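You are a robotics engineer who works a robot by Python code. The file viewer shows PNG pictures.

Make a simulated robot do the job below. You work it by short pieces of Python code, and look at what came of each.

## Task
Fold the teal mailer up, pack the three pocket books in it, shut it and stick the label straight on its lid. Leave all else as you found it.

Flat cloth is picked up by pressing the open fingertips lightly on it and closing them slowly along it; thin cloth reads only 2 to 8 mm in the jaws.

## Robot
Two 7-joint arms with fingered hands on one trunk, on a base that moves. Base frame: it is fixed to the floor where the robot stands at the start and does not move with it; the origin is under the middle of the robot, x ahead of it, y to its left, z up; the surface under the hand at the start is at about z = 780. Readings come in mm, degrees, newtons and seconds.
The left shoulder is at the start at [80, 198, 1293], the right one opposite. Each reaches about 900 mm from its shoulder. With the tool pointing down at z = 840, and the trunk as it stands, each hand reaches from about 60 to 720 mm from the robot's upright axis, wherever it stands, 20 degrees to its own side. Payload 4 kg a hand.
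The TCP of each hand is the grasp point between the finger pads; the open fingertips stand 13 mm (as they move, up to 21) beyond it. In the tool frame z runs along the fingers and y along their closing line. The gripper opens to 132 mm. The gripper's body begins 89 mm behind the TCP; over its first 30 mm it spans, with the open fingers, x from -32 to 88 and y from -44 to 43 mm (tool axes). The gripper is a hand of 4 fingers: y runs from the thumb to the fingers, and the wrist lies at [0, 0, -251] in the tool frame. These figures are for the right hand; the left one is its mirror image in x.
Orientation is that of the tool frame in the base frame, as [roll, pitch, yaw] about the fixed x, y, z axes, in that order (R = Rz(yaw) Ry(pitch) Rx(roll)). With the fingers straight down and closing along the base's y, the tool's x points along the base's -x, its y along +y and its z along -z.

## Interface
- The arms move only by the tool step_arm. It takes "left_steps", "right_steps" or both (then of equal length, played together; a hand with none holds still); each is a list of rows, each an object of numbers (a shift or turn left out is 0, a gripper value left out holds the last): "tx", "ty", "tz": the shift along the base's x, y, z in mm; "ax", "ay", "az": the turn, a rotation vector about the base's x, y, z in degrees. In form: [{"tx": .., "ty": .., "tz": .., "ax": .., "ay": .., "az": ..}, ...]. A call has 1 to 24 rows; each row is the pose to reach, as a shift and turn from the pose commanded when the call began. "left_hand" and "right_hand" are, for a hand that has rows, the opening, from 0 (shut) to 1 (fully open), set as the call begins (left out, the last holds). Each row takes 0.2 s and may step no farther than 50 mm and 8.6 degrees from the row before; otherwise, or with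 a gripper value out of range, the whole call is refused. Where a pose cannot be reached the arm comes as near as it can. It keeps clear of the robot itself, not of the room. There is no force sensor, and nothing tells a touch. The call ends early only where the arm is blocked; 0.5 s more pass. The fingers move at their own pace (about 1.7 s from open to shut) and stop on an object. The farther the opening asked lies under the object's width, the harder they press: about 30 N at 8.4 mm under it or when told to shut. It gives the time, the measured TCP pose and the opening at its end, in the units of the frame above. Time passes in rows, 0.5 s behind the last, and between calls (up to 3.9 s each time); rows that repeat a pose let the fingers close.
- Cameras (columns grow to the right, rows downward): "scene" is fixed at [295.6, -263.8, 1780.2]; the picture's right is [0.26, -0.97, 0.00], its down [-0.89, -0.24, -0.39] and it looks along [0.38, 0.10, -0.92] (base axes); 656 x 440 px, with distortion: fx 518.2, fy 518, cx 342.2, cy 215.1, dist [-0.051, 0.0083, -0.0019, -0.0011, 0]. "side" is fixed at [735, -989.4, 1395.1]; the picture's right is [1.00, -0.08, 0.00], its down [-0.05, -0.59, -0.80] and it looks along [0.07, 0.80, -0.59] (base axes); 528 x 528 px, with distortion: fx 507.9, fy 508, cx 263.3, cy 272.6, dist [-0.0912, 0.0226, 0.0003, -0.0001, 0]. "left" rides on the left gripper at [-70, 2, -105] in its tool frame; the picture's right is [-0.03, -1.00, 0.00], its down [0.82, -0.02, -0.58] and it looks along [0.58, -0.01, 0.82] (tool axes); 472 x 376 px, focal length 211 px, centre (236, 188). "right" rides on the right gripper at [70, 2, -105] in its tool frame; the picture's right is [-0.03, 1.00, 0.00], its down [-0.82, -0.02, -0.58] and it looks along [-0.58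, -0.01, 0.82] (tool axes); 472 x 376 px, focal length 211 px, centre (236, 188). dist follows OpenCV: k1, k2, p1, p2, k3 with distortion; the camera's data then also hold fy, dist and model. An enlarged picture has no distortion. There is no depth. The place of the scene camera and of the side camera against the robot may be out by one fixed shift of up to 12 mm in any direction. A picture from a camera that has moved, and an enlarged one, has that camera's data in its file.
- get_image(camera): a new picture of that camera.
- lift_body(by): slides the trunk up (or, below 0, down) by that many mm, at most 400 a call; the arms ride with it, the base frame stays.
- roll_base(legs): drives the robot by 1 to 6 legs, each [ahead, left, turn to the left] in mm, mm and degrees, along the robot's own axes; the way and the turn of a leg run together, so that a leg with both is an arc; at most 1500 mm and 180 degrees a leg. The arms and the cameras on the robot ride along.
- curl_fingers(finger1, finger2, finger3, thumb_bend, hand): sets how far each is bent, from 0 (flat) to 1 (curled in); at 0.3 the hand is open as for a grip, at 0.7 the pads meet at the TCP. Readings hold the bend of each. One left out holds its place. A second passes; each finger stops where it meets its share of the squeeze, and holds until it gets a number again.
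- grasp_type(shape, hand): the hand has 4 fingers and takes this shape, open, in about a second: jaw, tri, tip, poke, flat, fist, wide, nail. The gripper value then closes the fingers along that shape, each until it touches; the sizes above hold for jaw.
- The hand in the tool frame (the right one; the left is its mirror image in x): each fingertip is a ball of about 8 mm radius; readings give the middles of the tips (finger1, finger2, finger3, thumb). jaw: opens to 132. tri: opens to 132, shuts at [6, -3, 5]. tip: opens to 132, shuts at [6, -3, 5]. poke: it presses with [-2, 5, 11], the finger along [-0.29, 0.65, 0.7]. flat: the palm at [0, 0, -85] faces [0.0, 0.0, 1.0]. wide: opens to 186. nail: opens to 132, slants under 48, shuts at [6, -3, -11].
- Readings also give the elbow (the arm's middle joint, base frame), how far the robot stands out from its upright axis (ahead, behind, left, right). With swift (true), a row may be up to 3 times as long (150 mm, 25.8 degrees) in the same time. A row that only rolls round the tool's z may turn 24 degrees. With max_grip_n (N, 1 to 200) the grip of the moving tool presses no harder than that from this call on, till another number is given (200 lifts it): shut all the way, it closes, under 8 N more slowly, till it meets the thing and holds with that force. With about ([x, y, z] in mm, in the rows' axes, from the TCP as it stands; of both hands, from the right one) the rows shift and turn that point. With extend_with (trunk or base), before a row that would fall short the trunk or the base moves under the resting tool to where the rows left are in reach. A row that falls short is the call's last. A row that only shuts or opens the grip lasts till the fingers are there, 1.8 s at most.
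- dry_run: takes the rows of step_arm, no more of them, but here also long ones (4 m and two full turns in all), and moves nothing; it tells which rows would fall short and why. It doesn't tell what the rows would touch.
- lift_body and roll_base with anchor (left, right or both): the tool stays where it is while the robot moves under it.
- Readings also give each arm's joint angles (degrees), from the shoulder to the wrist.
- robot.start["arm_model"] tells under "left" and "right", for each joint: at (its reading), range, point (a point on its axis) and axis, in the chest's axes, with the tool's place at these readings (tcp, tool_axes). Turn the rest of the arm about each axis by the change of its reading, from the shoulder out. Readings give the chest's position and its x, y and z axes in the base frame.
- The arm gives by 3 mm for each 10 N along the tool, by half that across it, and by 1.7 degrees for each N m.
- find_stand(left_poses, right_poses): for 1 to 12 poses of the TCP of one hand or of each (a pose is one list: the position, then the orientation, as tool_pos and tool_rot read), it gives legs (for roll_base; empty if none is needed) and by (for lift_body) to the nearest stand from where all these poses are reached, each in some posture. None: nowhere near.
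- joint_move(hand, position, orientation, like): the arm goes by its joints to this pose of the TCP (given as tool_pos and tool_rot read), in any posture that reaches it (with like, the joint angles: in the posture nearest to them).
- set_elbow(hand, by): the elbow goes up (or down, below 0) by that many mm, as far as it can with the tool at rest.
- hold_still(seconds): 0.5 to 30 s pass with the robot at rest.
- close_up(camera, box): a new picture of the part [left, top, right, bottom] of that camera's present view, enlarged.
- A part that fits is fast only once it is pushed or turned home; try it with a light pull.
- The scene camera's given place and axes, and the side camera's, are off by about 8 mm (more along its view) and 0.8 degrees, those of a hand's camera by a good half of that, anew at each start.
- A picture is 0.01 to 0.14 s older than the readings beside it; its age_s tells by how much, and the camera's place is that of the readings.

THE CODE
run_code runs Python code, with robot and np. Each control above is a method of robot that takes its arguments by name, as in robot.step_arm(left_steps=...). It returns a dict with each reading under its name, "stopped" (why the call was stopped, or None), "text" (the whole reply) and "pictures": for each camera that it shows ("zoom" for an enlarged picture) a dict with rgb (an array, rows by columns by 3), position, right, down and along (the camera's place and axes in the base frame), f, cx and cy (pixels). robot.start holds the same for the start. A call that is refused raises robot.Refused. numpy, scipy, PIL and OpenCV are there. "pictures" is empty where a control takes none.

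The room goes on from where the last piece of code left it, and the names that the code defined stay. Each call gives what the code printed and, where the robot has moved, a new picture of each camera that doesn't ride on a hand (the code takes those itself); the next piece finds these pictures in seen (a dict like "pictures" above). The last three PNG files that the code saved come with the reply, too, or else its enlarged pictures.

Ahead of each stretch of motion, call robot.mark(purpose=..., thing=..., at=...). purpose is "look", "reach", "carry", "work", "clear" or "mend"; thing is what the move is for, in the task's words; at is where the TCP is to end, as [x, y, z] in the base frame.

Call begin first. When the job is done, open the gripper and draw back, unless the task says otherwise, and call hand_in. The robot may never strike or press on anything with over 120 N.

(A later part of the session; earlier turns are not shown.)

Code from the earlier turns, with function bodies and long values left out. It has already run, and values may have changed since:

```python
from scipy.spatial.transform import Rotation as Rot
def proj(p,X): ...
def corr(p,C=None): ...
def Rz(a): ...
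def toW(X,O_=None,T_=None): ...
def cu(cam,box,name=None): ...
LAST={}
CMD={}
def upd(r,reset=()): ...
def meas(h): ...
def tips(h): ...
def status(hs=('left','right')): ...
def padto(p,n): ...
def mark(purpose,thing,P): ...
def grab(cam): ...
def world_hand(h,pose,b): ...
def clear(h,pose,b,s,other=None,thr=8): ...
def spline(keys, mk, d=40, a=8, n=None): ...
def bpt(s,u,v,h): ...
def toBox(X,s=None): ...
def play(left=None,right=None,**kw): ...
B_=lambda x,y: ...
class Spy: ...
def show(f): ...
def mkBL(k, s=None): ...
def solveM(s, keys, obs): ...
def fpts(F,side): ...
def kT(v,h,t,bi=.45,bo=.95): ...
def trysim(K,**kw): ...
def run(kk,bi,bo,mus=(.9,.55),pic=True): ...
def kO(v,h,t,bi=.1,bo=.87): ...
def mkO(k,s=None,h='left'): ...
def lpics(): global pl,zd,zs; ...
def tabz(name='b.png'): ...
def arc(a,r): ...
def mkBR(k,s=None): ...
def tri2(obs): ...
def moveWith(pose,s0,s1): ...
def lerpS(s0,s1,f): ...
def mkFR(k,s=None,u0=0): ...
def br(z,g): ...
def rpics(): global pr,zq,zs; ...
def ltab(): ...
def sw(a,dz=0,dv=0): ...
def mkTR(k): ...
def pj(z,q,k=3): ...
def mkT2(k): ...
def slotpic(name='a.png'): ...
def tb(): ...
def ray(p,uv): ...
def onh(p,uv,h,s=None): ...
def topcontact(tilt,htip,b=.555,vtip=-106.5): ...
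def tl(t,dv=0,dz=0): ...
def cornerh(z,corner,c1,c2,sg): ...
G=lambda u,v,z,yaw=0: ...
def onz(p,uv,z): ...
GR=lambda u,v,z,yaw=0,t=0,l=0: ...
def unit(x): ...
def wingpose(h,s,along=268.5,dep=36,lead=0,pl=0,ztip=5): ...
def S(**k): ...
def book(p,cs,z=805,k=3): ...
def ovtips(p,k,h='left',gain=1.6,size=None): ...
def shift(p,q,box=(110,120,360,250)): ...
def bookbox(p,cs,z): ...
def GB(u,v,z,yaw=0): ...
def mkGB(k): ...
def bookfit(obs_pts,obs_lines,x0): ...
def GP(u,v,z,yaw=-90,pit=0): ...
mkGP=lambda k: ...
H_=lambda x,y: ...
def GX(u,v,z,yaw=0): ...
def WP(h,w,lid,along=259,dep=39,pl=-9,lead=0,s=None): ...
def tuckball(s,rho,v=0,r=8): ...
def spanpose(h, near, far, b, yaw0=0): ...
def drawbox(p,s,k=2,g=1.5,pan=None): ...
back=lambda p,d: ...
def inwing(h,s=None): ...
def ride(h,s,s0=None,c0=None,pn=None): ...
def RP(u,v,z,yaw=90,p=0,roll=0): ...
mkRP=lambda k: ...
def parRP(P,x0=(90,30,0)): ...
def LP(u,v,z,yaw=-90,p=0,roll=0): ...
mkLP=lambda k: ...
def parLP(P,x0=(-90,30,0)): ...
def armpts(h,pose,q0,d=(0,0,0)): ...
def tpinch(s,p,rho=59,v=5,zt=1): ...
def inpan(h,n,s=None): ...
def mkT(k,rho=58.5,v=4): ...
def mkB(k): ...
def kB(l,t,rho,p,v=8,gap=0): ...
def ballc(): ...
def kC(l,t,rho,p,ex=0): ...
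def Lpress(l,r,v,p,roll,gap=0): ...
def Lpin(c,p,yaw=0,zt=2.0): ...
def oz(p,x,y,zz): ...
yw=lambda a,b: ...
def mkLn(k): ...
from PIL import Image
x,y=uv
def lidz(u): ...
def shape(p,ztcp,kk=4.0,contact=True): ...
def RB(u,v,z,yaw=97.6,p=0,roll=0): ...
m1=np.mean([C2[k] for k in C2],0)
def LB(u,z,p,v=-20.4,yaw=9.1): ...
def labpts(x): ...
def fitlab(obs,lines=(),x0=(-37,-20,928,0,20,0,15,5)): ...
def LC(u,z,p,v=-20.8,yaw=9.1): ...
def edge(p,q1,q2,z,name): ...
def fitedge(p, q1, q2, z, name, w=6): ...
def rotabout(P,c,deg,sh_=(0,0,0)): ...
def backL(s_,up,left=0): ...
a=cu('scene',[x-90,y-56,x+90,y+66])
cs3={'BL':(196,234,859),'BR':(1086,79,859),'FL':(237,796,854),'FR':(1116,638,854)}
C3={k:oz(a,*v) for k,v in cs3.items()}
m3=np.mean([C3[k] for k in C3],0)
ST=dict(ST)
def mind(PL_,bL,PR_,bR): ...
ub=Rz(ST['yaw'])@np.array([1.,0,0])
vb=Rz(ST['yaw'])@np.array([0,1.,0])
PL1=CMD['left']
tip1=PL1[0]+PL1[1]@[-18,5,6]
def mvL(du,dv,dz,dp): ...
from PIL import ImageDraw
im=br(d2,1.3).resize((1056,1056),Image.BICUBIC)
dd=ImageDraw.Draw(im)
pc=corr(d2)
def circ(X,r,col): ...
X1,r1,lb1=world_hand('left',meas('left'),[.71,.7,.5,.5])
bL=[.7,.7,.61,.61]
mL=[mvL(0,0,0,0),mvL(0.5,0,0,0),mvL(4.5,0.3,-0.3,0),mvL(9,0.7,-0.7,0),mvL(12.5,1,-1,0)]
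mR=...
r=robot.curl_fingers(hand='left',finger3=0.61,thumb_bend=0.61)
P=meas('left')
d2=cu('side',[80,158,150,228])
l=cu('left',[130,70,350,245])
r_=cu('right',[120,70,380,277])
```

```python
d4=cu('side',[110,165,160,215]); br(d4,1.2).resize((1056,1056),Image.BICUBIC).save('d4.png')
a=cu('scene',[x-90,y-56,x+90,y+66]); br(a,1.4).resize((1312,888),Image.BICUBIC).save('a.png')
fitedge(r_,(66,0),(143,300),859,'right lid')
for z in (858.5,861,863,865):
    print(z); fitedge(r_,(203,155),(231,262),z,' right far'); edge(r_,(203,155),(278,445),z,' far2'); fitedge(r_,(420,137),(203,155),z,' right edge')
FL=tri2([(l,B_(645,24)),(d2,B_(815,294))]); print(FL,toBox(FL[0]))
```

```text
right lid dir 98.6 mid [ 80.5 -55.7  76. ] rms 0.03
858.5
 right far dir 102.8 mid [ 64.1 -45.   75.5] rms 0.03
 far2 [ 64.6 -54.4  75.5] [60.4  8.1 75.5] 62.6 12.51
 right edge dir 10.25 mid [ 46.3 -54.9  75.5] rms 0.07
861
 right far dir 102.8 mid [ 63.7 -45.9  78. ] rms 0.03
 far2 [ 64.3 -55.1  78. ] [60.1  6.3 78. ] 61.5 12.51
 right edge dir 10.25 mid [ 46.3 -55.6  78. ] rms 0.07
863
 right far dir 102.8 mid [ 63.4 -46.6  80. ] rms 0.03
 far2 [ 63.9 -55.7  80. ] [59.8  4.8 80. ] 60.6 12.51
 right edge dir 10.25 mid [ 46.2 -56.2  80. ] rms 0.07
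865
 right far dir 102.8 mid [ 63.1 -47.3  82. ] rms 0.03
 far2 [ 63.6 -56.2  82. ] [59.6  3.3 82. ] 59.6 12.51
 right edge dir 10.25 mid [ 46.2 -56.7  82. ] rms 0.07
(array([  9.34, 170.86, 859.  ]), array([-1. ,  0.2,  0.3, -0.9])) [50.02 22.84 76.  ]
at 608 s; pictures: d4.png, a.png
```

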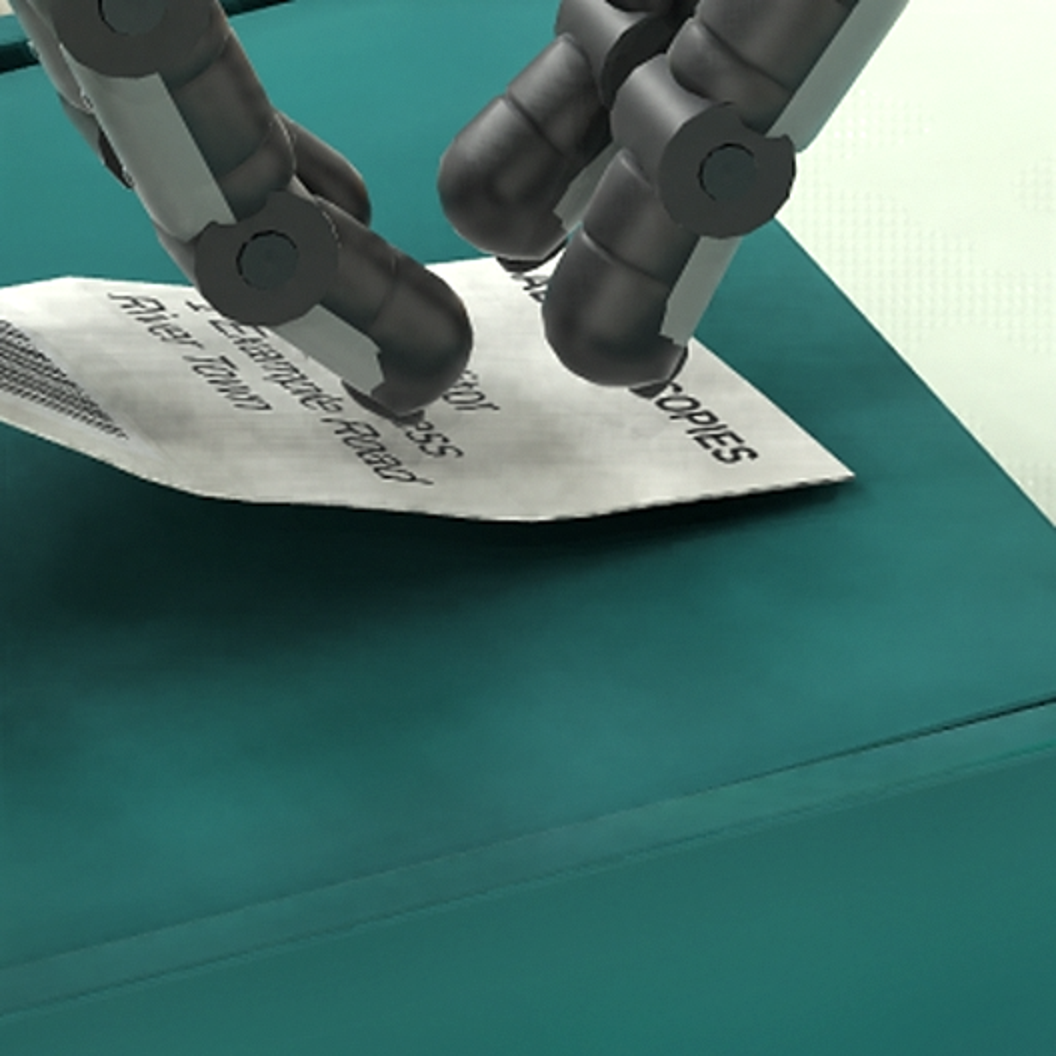

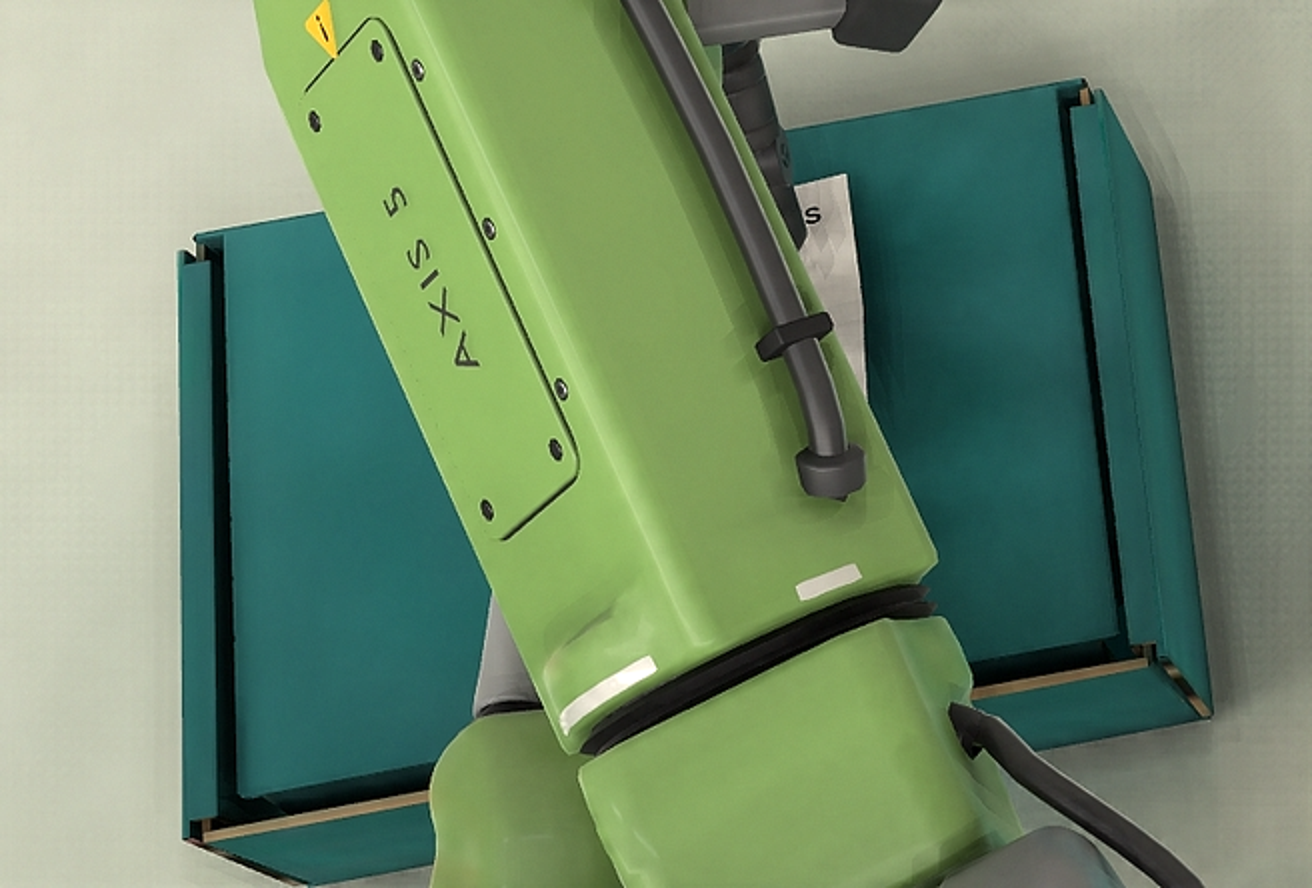

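```python
tipc=CMD['left'][0]+CMD['left'][1]@[-18,5,6]
mL=[rotabout(CMD['left'],tipc,-1.7,vb*1.2),rotabout(CMD['left'],tipc,-3.3,vb*2.3)]
mR=[RB(32,-22.5,882,98.6,-7),RB(32.3,-22.5,880.5,98.6,-6.7),RB(32.6,-22.5,876.5,98.6,-6.3),RB(32.6,-22.5,872.5,98.6,-6)]
print(mind(mL[-1],bL,mR[-1],[.68]*4))
mark('mend','label',mR[-1][0])
play(left=mL,right=mR)
status()
P=meas('left'); print([((np.array(t)-P[0])@P[1]).round(1) for t in tips('left')])
d2=cu('side',[82,158,157,233]); br(d2,1.3).resize((1056,1056),Image.BICUBIC).save('d2.png')
l=cu('left',[130,70,350,245]); br(l,1.2).resize((944,752),Image.BICUBIC).save('l.png')
r_=cu('right',[120,70,380,277]); br(r_,1.1).resize((944,752),Image.BICUBIC).save('r.png')
```

```text
('f1_0', 'f3_2', np.float64(3.6))
left P [-85.  116.6 890.1] err [-2.2  1.6 -0.2] roterr [-0.2  0.2  0.1] gap 11.4 bend [0.71, 0.7, 0.61, 0.62] 
  q [-48.9, -27.9, 26.1, 118.7, 112.7, 95.0, 12.7] 
  tips [[-82.2, 134.9, 884.3], [-85.0, 98.8, 880.7], [-66.6, 97.3, 904.2], [-66.3, 133.7, 905.3]]
right P [ -1.3 123.4 874.6] err [-0.2  0.   2.1] roterr [-0.   0.1  0.1] gap 8.6 bend [0.68, 0.68, 0.67, 0.68] 
  q [-25.8, 14.7, 65.3, 22.2, 130.5, 137.6, -34.6] 
  tips [[-11.0, 104.0, 871.1], [-16.9, 139.1, 871.0], [6.9, 143.0, 869.0], [12.4, 107.6, 867.9]]
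t 609.0 chest [-522.8   95.3 1251.7]
[array([-18.1,   3.6,   6. ]), array([18.2,  6.8,  5.4]), array([ 18.6, -23. ,   5.9]), array([-17.9, -22.8,   6. ])]
at 609 s; pictures: scene, side, d2.png, l.png, r.png
```

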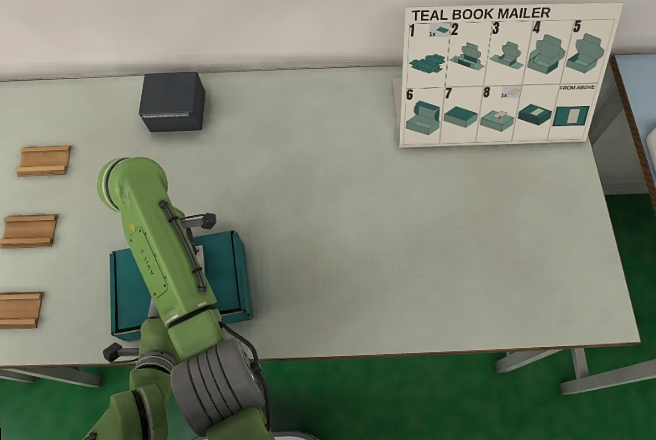

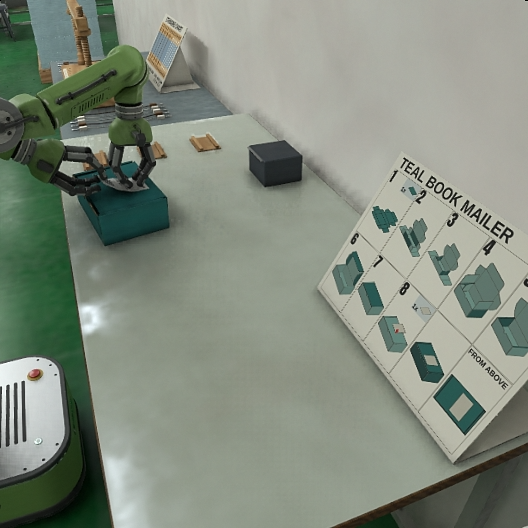

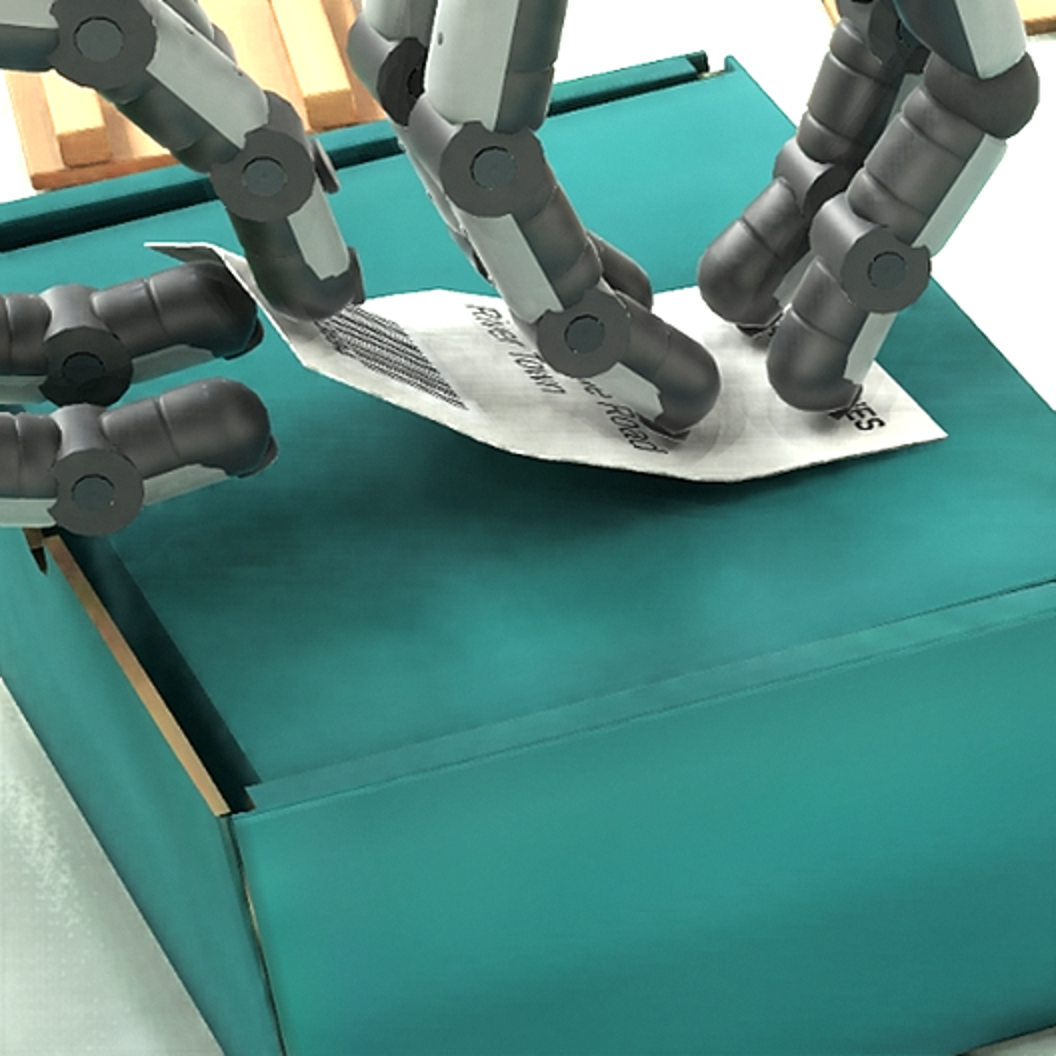

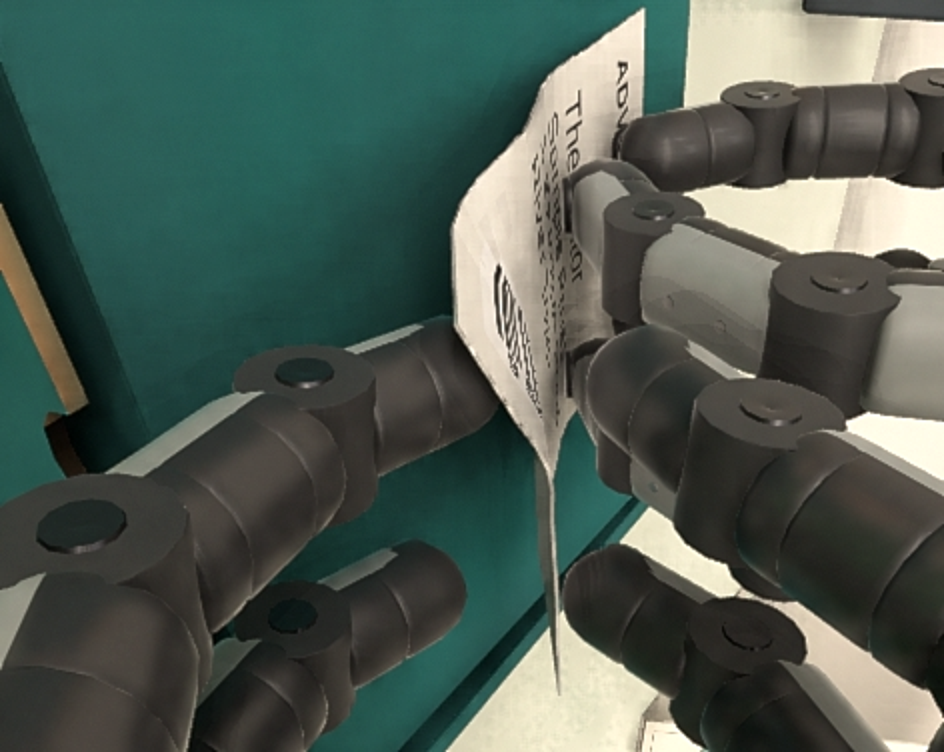

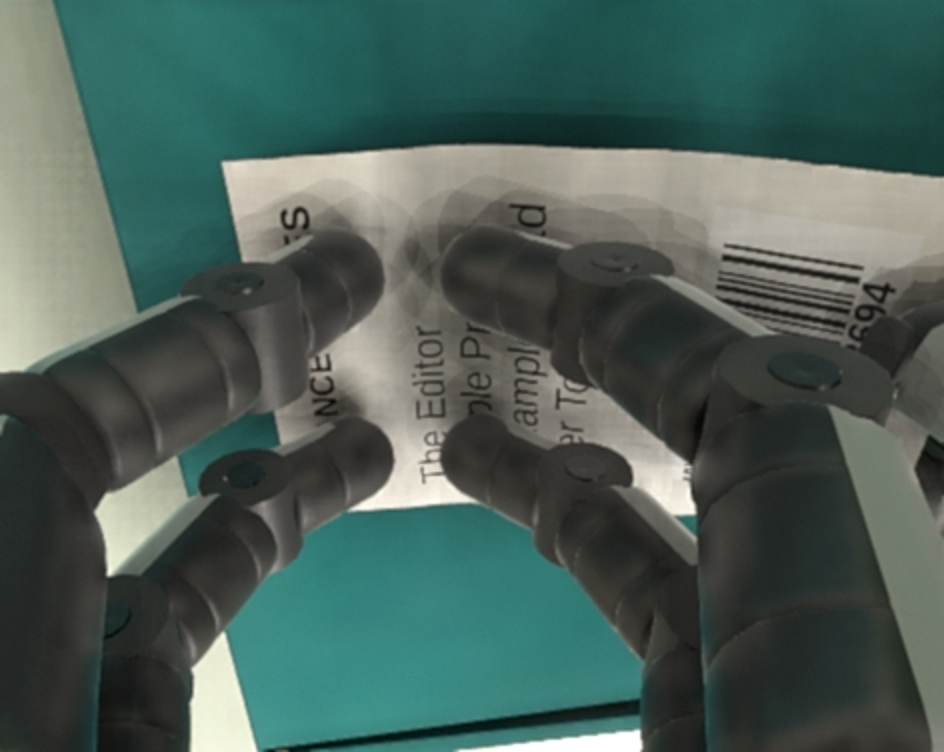

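```python
fitedge(r_,(53,0),(137,305),859,'right lid'); fitedge(r_,(221,161),(241,258),858.8,' right far'); edge(r_,(221,161),(281,447),858.8,' far2'); fitedge(r_,(420,146),(221,161),858.8,' right edge')
NR=tri2([(d2,B_(305,367)),(l,B_(560,695))]); print(toBox(NR[0]),NR[1])
print([toBox(t).round(1) for t in np.array(tips('right'))]); print([toBox(t).round(1) for t in np.array(tips('left'))])
```

```text
right lid dir 98.59 mid [ 80.8 -56.9  76. ] rms 0.02
 right far dir 100.48 mid [ 61.5 -47.1  75.8] rms 0.03
 far2 [ 61.7 -55.1  75.8] [59.8  2.9 75.8] 58.0 10.46
 right edge dir 9.53 mid [ 45.8 -55.4  75.8] rms 0.06
[-43.05 -58.82 114.93] [-1.5  2.4  2.8 -1. ]
[array([ 19.9, -40.2,  88.1]), array([19.3, -4.6, 88. ]), array([43.4, -4.3, 86. ]), array([ 43.6, -40.1,  84.9])]
[array([-45.8,   1. , 101.3]), array([-54. , -34.3,  97.7]), array([-36.1, -38.6, 121.2]), array([-30.3,  -2.6, 122.3])]
at 609 s; pictures: none, as the robot has not moved
```

```python
tipc=CMD['left'][0]+CMD['left'][1]@[-18,5,6]
PL2_=rotabout(CMD['left'],tipc,-1.8,vb*0)
def bk(s_,up,left=0): return (PL2_[0]-ub*s_+vb*left+[0,0,up],PL2_[1])
mL=[PL2_,PL2_,PL2_,PL2_,bk(4,1),bk(9,2.5),bk(14,4)]
mR=[RB(32.6,-22.5,873,98.6,-6),RB(32.6,-22.5,869,98.6,-5.7),RB(32.6,-22.5,864,98.6,-5.3),RB(32.6,-22.5,860,98.6,-5)]
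mark('mend','label',mL[-1][0])
play(left=mL,right=mR)
status()
P=meas('left'); print([((np.array(t)-P[0])@P[1]).round(1) for t in tips('left')])
d2=cu('side',[80,158,155,233]); br(d2,1.3).resize((1056,1056),Image.BICUBIC).save('d2.png')
l=cu('left',[130,70,350,245]); br(l,1.2).resize((944,752),Image.BICUBIC).save('l.png')
r_=cu('right',[120,70,380,277]); br(r_,1.1).resize((944,752),Image.BICUBIC).save('r.png')
```

```text
left P [-98.  114.7 892.9] err [-0.7  1.7 -1.4] roterr [-0.3 -0.1 -0.2] gap 11.4 bend [0.71, 0.69, 0.61, 0.62] 
  q [-50.3, -30.2, 26.0, 121.0, 113.3, 94.2, 12.8] 
  tips [[-94.5, 132.8, 887.1], [-99.2, 97.5, 882.8], [-80.3, 94.7, 907.1], [-78.7, 131.2, 908.2]]
right P [ -0.8 124.7 871.3] err [ 0.3  1.2 11.3] roterr [-0.  -0.9 -0.1] gap 9.5 bend [0.68, 0.68, 0.67, 0.67] 
  q [-26.2, 13.3, 64.7, 24.7, 131.1, 135.5, -32.8] 
  tips [[-10.5, 105.3, 867.5], [-16.3, 140.4, 867.2], [8.9, 144.3, 865.8], [13.0, 108.8, 865.1]]
t 611.7 chest [-526.3   96.  1253.5]
[array([-18.1,   3.6,   6. ]), array([17.6,  7.8,  5.3]), array([ 18.6, -23. ,   5.9]), array([-17.9, -22.8,   6. ])]
at 612 s; pictures: scene, side, d2.png, l.png, r.png
```

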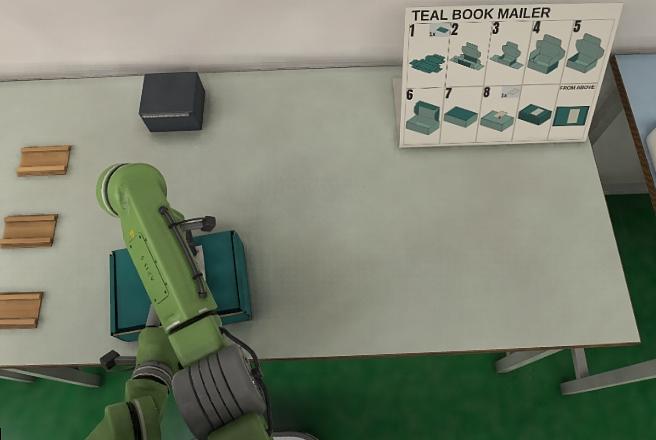

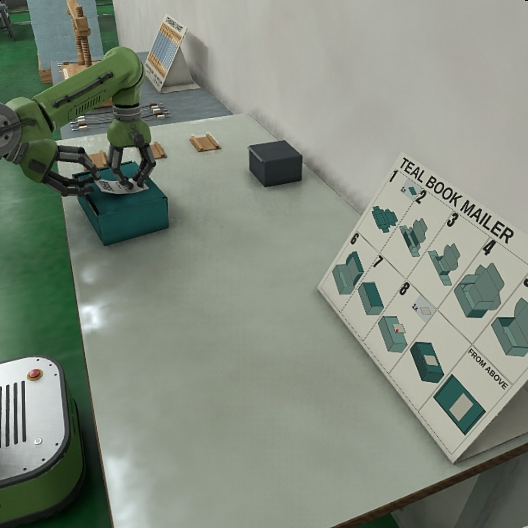

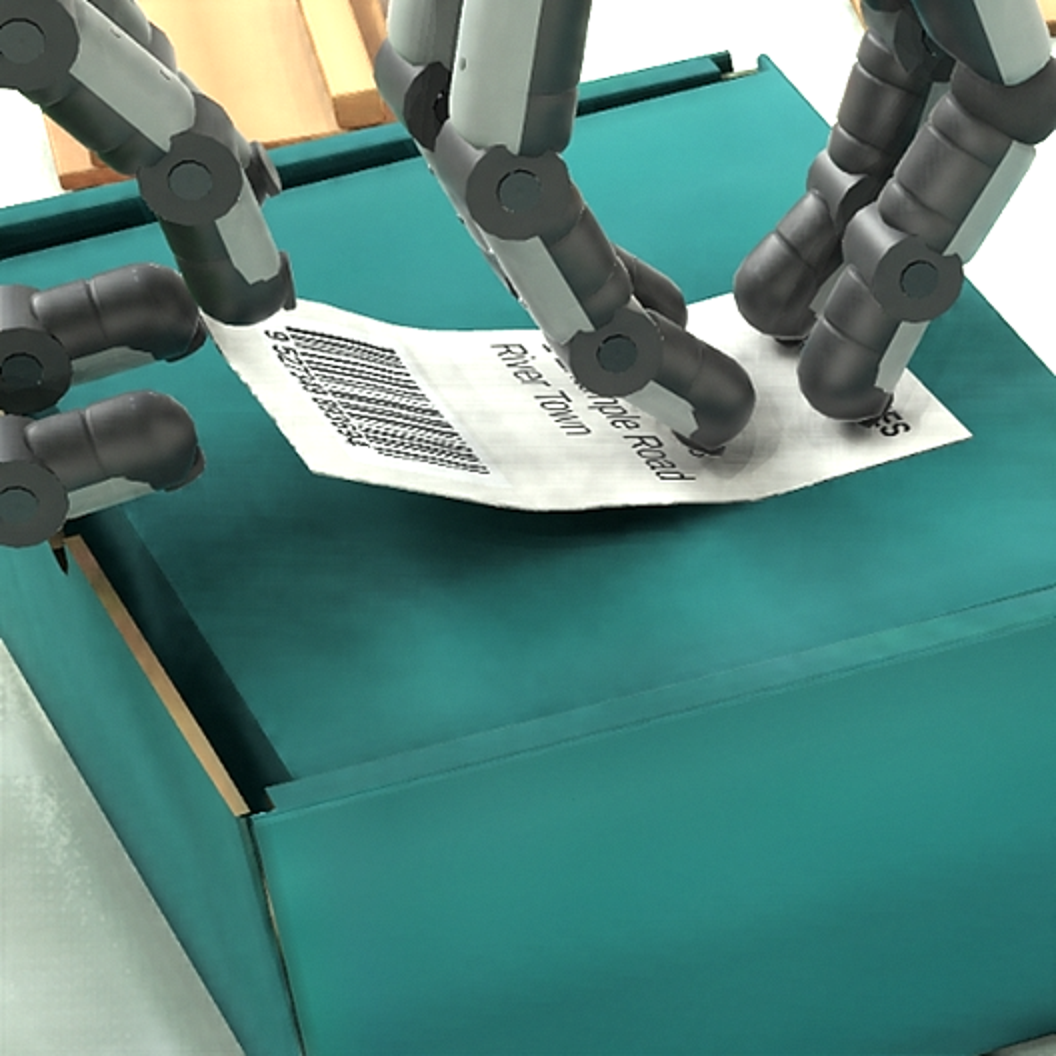

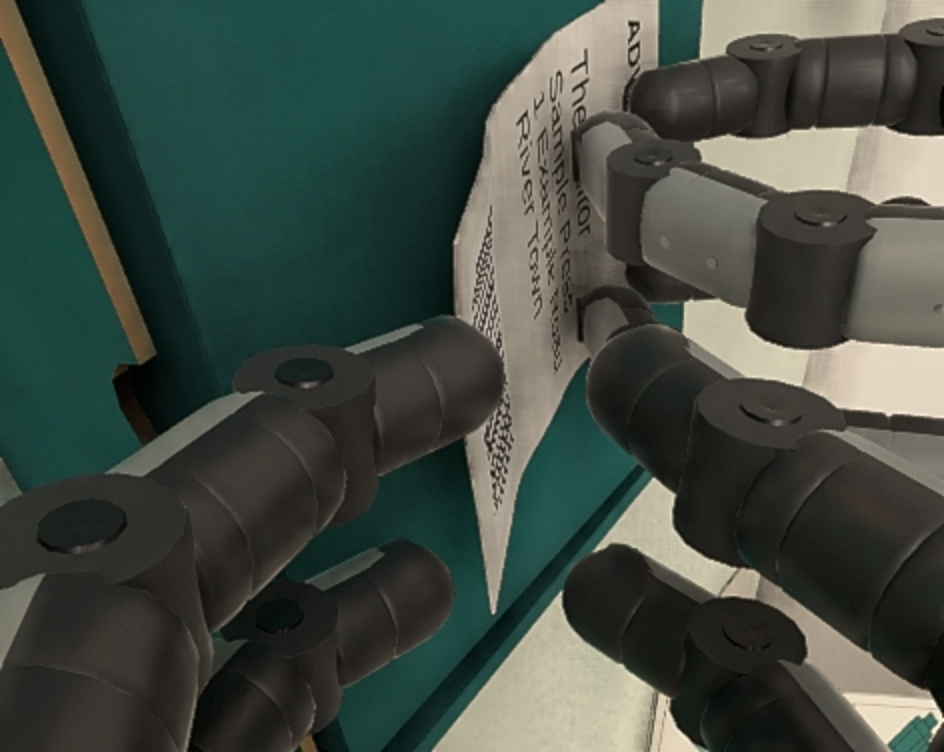

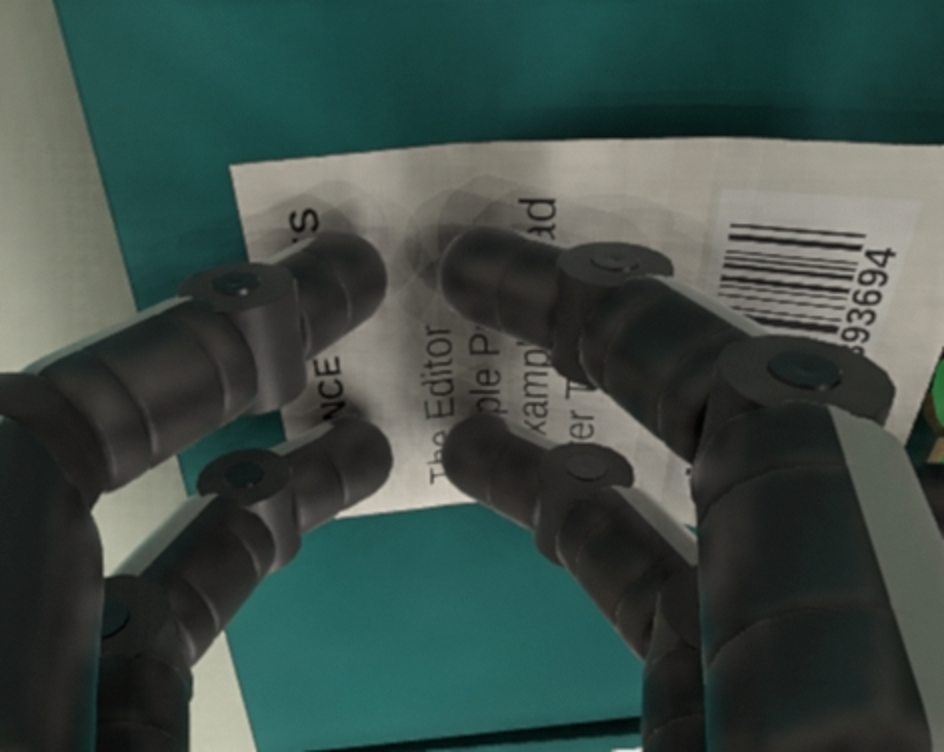

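```python
fitedge(r_,(53,0),(137,305),858.5,'right lid'); fitedge(r_,(230,165),(249,258),858,' right far'); edge(r_,(230,165),(286,440),858,' far2'); fitedge(r_,(430,146),(230,165),858,' right edge')
fitedge(r_,(470,503),(338,519),858,' left edge'); fitedge(r_,(638,718),(310,750),857,' lid left')
r3=grab('right'); br(r3,1.1).resize((944,752),Image.BICUBIC).save('r.png')
a=cu('scene',[x-90,y-56,x+90,y+66]); br(a,1.4).resize((1312,888),Image.BICUBIC).save('a.png')
l=grab('left'); br(l,1.2).resize((944,752),Image.BICUBIC).save('l.png')
```

```text
right lid dir 98.46 mid [ 82.2 -57.5  75.5] rms 0.02
 right far dir 100.61 mid [ 61.7 -47.4  75. ] rms 0.03
 far2 [ 61.7 -55.   75. ] [60.   0.1 75. ] 55.1 10.37
 right edge dir 11.16 mid [ 45.8 -55.8  75. ] rms 0.05
 left edge dir 12.65 mid [37.1 20.9 75. ] rms 0.06
 lid left dir 11.27 mid [ 20.3 110.6  74. ] rms 0.23
at 612 s; pictures: r.png, a.png, l.png
```

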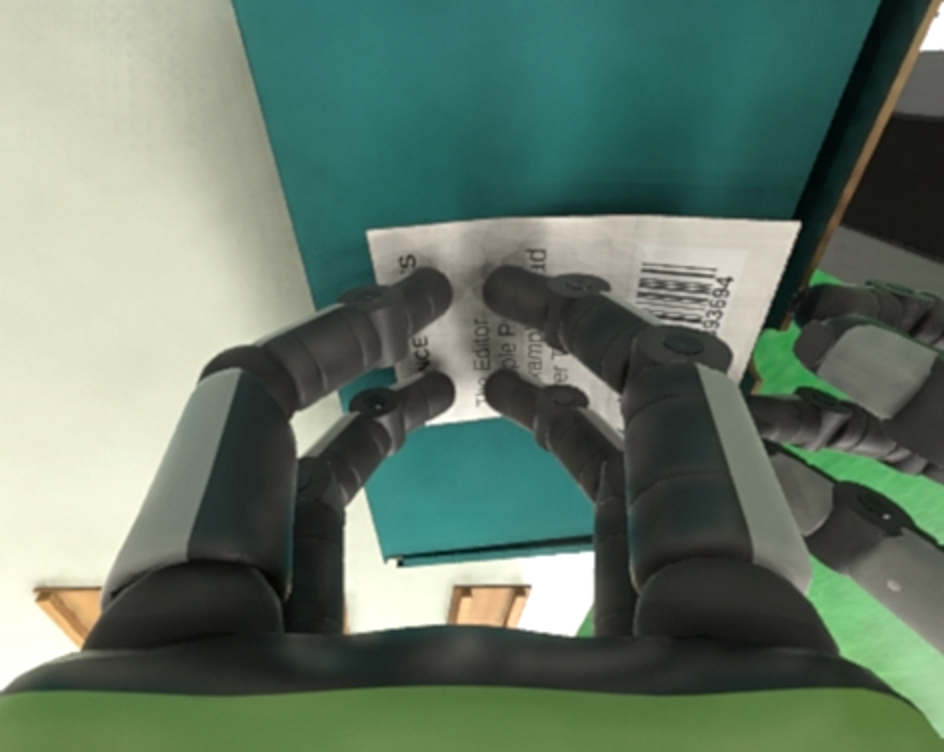

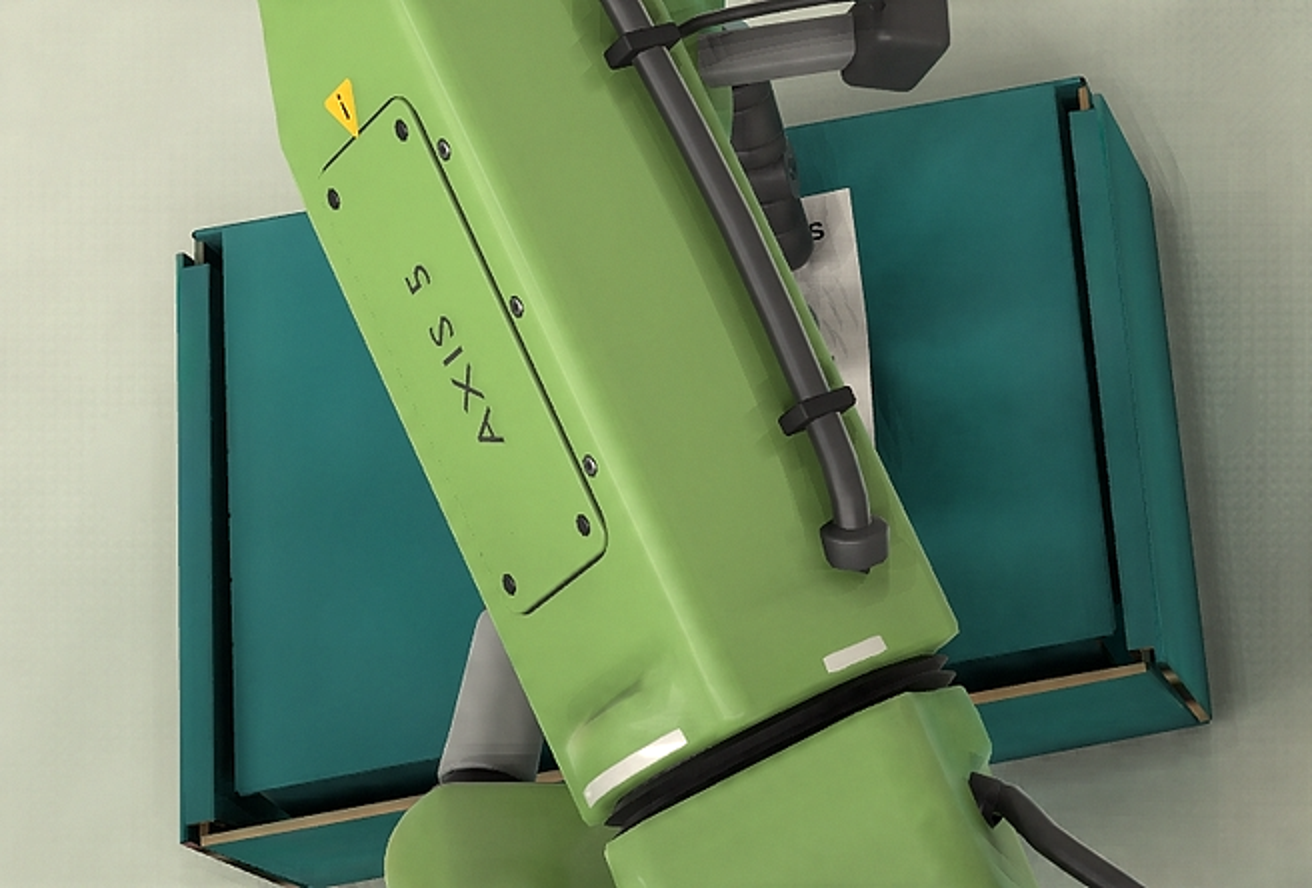

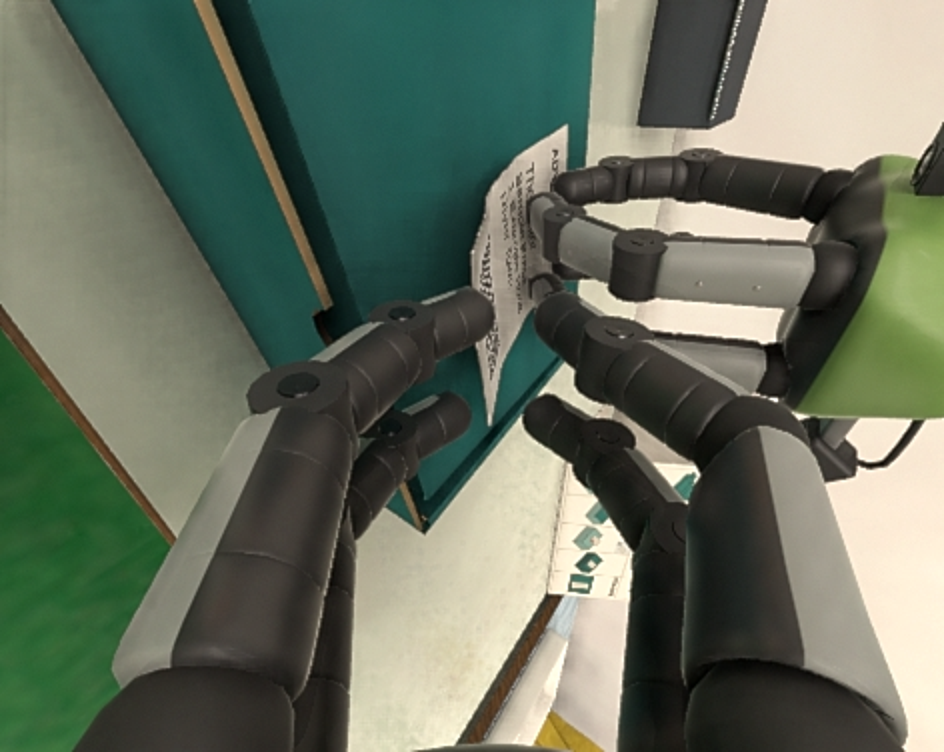

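```python
print(parLP(CMD['left']))
kL=list(parLP(CMD['left']))
outL=spline([kL,[kL[0]-14,kL[1]+14,kL[2]+12,kL[3]-2,kL[4]-1,kL[5]*0.9],[kL[0]-22,kL[1]+75,kL[2]+36,kL[3]-5,kL[4]-5,kL[5]*0.5],[-112,260,950,kL[3]-8,kL[4]-10,0]],mkLP,d=24,n=8)
print(len(outL))
mR=[RB(32.6,-22.5,868,98.6,-5.3),RB(31.5,-22.3,878,98.6,-5),RB(26,-22,885,98.6,-3.5),RB(15,-21.5,888,98.6,-1),RB(5,-21,885,98.6,1.3),RB(2.3,-20.5,878,98.6,2),RB(2,-20.3,871,98.6,2),RB(2,-20.3,863.5,98.6,2)]
n=max(len(outL),len(mR)); outL=padto(outL,n); mR=padto(mR,n)
ql=np.array(LAST['left_joint angles']); qr=np.array(LAST['right_joint angles'])
for p,q in zip(outL,mR):
    ql,_,AL=armpts('left',p,ql); qr,_,AR=armpts('right',q,qr); D=np.linalg.norm(AL[:,None]-AR[None],axis=2)
    print(p[0].round(0),ql.round(0),D.min().round(0),mind(p,bL,q,[.68]*4),clear('left',p,bL,ST,thr=10))
play(left=outL,right=mR,dry=True)
```

```text
(np.float64(-97.25729443728926), np.float64(112.99452507668343), np.float64(894.3199999999999), np.float64(-94.1230120259094), np.float64(53.09459303929628), np.float64(0.9134153547290239))
8
[-110.  125.  905.] [-50. -35.  31. 122. 113.  97.   9.] 138.0 ('f1_0', 'tip3', np.float64(30.0)) []
[-115.  142.  914.] [-47. -38.  33. 125. 115.  98.   4.] 150.0 ('f1_0', 'tip2', np.float64(36.2)) []
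[-118.  162.  922.] [-43. -41.  35. 127. 118.  98.  -1.] 160.0 ('f1_0', 'tip2', np.float64(31.4)) []
[-119.  181.  928.] [-38. -43.  36. 129. 122.  99.  -7.] 168.0 ('f1_0', 'tip2', np.float64(28.9)) []
[-119.  201.  934.] [-32. -45.  38. 131. 126.  99. -13.] 177.0 ('palm', 'f2_1', np.float64(36.6)) []
[-118.  220.  940.] [-26. -46.  39. 132. 131. 100. -20.] 189.0 ('palm', 'f2_1', np.float64(46.8)) []
[-116.  240.  945.] [-19. -46.  40. 133. 135. 103. -28.] 202.0 ('box', 'f2_1', np.float64(57.7)) []
[-112.  260.  950.] [-11. -45.  42. 133. 139. 106. -37.] 216.0 ('box', 'f2_1', np.float64(66.2)) []
in reach
at 612 s; pictures: scene, side
```

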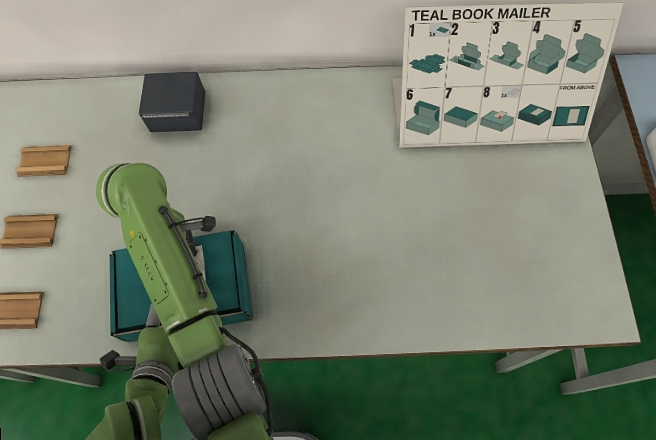

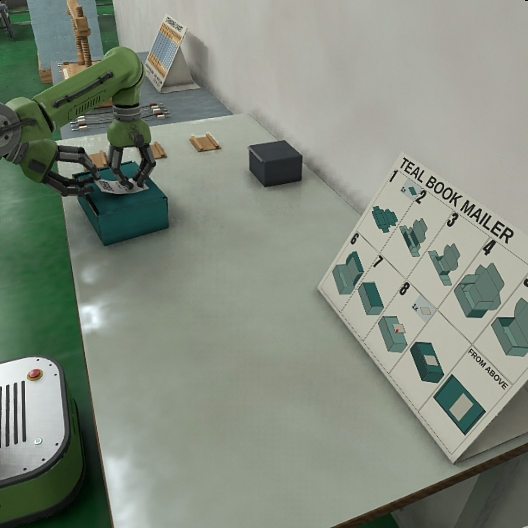

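```python
outL=spline([kL,[kL[0]-8,kL[1]+14,kL[2]+14,kL[3]-1,kL[4]-3,kL[5]*0.8],[kL[0]-4,kL[1]+80,kL[2]+42,kL[3]-1,kL[4]-10,kL[5]*0.4],[-75,280,962,kL[3],kL[4]-17,0]],mkLP,d=34,n=6)
mR=[RB(32.6,-22.5,868,98.6,-5.3),RB(31.5,-22.3,878,98.6,-5),RB(28,-22,885,98.6,-4),RB(19,-21.7,889,98.6,-2),RB(9,-21.3,889,98.6,0.5),RB(3,-21,886,98.6,2)]
n=max(len(outL),len(mR)); outL=padto(outL,n); mR=padto(mR,n)
ql=np.array(LAST['left_joint angles']); qr=np.array(LAST['right_joint angles']); ok=True
for p,q in zip(outL,mR):
    ql,_,AL=armpts('left',p,ql); qr,_,AR=armpts('right',q,qr); D=np.linalg.norm(AL[:,None]-AR[None],axis=2)
    m_=mind(p,bL,q,[.68]*4); c_=clear('left',p,bL,ST,thr=8); print(p[0].round(0),ql.round(0),D.min().round(0),m_,c_)
    ok&=(m_[2]>12) and not c_ and ql[1]>-38 and D.min()>118
print(ok)
if ok:
    mark('clear','label',outL[-1][0])
    play(left=outL,right=mR)
    status()
    d2=cu('side',[80,158,155,233]); br(d2,1.3).resize((1056,1056),Image.BICUBIC).save('d2.png')
    l=grab('left'); br(l,1.2).resize((944,752),Image.BICUBIC).save('l.png')
    r_=cu('right',[90,70,350,277]); br(r_,1.1).resize((944,752),Image.BICUBIC).save('r.png')
```

```text
[-105.  135.  913.] [-46. -35.  34. 122. 116. 101.   1.] 134.0 ('f1_0', 'tip3', np.float64(28.9)) []
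[-104.  164.  926.] [-38. -37.  38. 125. 121. 105.  -8.] 150.0 ('f1_0', 'tip2', np.float64(25.6)) []
[-101.  194.  937.] [-29. -38.  41. 126. 125. 109. -18.] 170.0 ('f1_0', 'tip2', np.float64(35.9)) []
[-96. 223. 946.] [-20. -38.  44. 126. 129. 115. -28.] 186.0 ('palm', 'f2_1', np.float64(50.2)) []
[-87. 252. 955.] [-11. -35.  47. 125. 131. 122. -38.] 197.0 ('box', 'f2_0', np.float64(55.5)) []
[-75. 280. 962.] [ -3. -33.  50. 121. 133. 127. -47.] 209.0 ('box', 'f2_0', np.float64(73.5)) []
False
at 612 s; pictures: none, as the robot has not moved
```

```python
outL=spline([kL,[kL[0]-7,kL[1]+14,kL[2]+14,kL[3]-0.5,kL[4]-3,kL[5]*0.8],[kL[0]+2,kL[1]+80,kL[2]+42,kL[3]+1,kL[4]-11,kL[5]*0.4],[-70,280,962,kL[3]+3,kL[4]-18,0]],mkLP,d=34,n=6)
n=max(len(outL),len(mR)); outL=padto(outL,n); mR=padto(mR,n)
ql=np.array(LAST['left_joint angles']); qr=np.array(LAST['right_joint angles']); ok=True
for p,q in zip(outL,mR):
    ql,_,AL=armpts('left',p,ql); qr,_,AR=armpts('right',q,qr); D=np.linalg.norm(AL[:,None]-AR[None],axis=2)
    m_=mind(p,bL,q,[.68]*4); c_=clear('left',p,bL,ST,thr=8); print(p[0].round(0),ql.round(0),D.min().round(0),m_,c_)
    ok&=(m_[2]>12) and not c_ and ql[1]>-38 and D.min()>118
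print(ok)
if ok:
    mark('clear','label',outL[-1][0])
    play(left=outL,right=mR)
    status()
    d2=cu('side',[80,158,155,233]); br(d2,1.3).resize((1056,1056),Image.BICUBIC).save('d2.png')
    l=grab('left'); br(l,1.2).resize((944,752),Image.BICUBIC).save('l.png')
    r_=cu('right',[90,70,350,277]); br(r_,1.1).resize((944,752),Image.BICUBIC).save('r.png')
```

```text
[-104.  136.  914.] [-45. -34.  34. 122. 116. 102.   2.] 133.0 ('f1_0', 'tip3', np.float64(28.1)) []
[-100.  164.  926.] [-37. -36.  38. 124. 121. 106.  -8.] 148.0 ('f1_0', 'tip2', np.float64(22.4)) []
[-95. 193. 936.] [-28. -36.  41. 125. 125. 111. -18.] 167.0 ('f1_0', 'tip2', np.float64(31.9)) []
[-89. 222. 946.] [-19. -36.  44. 124. 128. 118. -28.] 181.0 ('palm', 'f2_1', np.float64(48.2)) []
[-80. 251. 955.] [-11. -34.  48. 122. 130. 124. -37.] 192.0 ('box', 'f2_0', np.float64(53.1)) []
[-70. 280. 962.] [ -3. -33.  52. 118. 132. 129. -45.] 205.0 ('box', 'f2_0', np.float64(74.9)) []
True
left P [-72.2 282.1 959.6] err [-2.2  2.1 -2.4] roterr [-0.  -0.1  0.2] gap 11.4 bend [0.71, 0.69, 0.61, 0.62] 
  q [-3.0, -32.5, 50.0, 120.4, 131.8, 128.8, -45.0] 
  tips [[-71.5, 300.2, 952.8], [-75.8, 264.6, 950.6], [-50.3, 263.1, 967.8], [-49.9, 299.6, 968.0]]
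right P [-30.9 121.1 889. ] err [-0.3  0.6  3. ] roterr [-0.2 -0.1  0.1] gap 8.9 bend [0.68, 0.68, 0.67, 0.67] 
  q [-29.0, -3.9, 79.1, 33.0, 128.4, 135.2, -30.6] 
  tips [[-40.0, 101.7, 884.2], [-45.9, 136.8, 883.2], [-20.6, 140.8, 882.6], [-14.7, 105.4, 884.4]]
t 614.2 chest [-523.6   96.9 1254.9]
at 614 s; pictures: scene, side, d2.png, l.png, r.png
```

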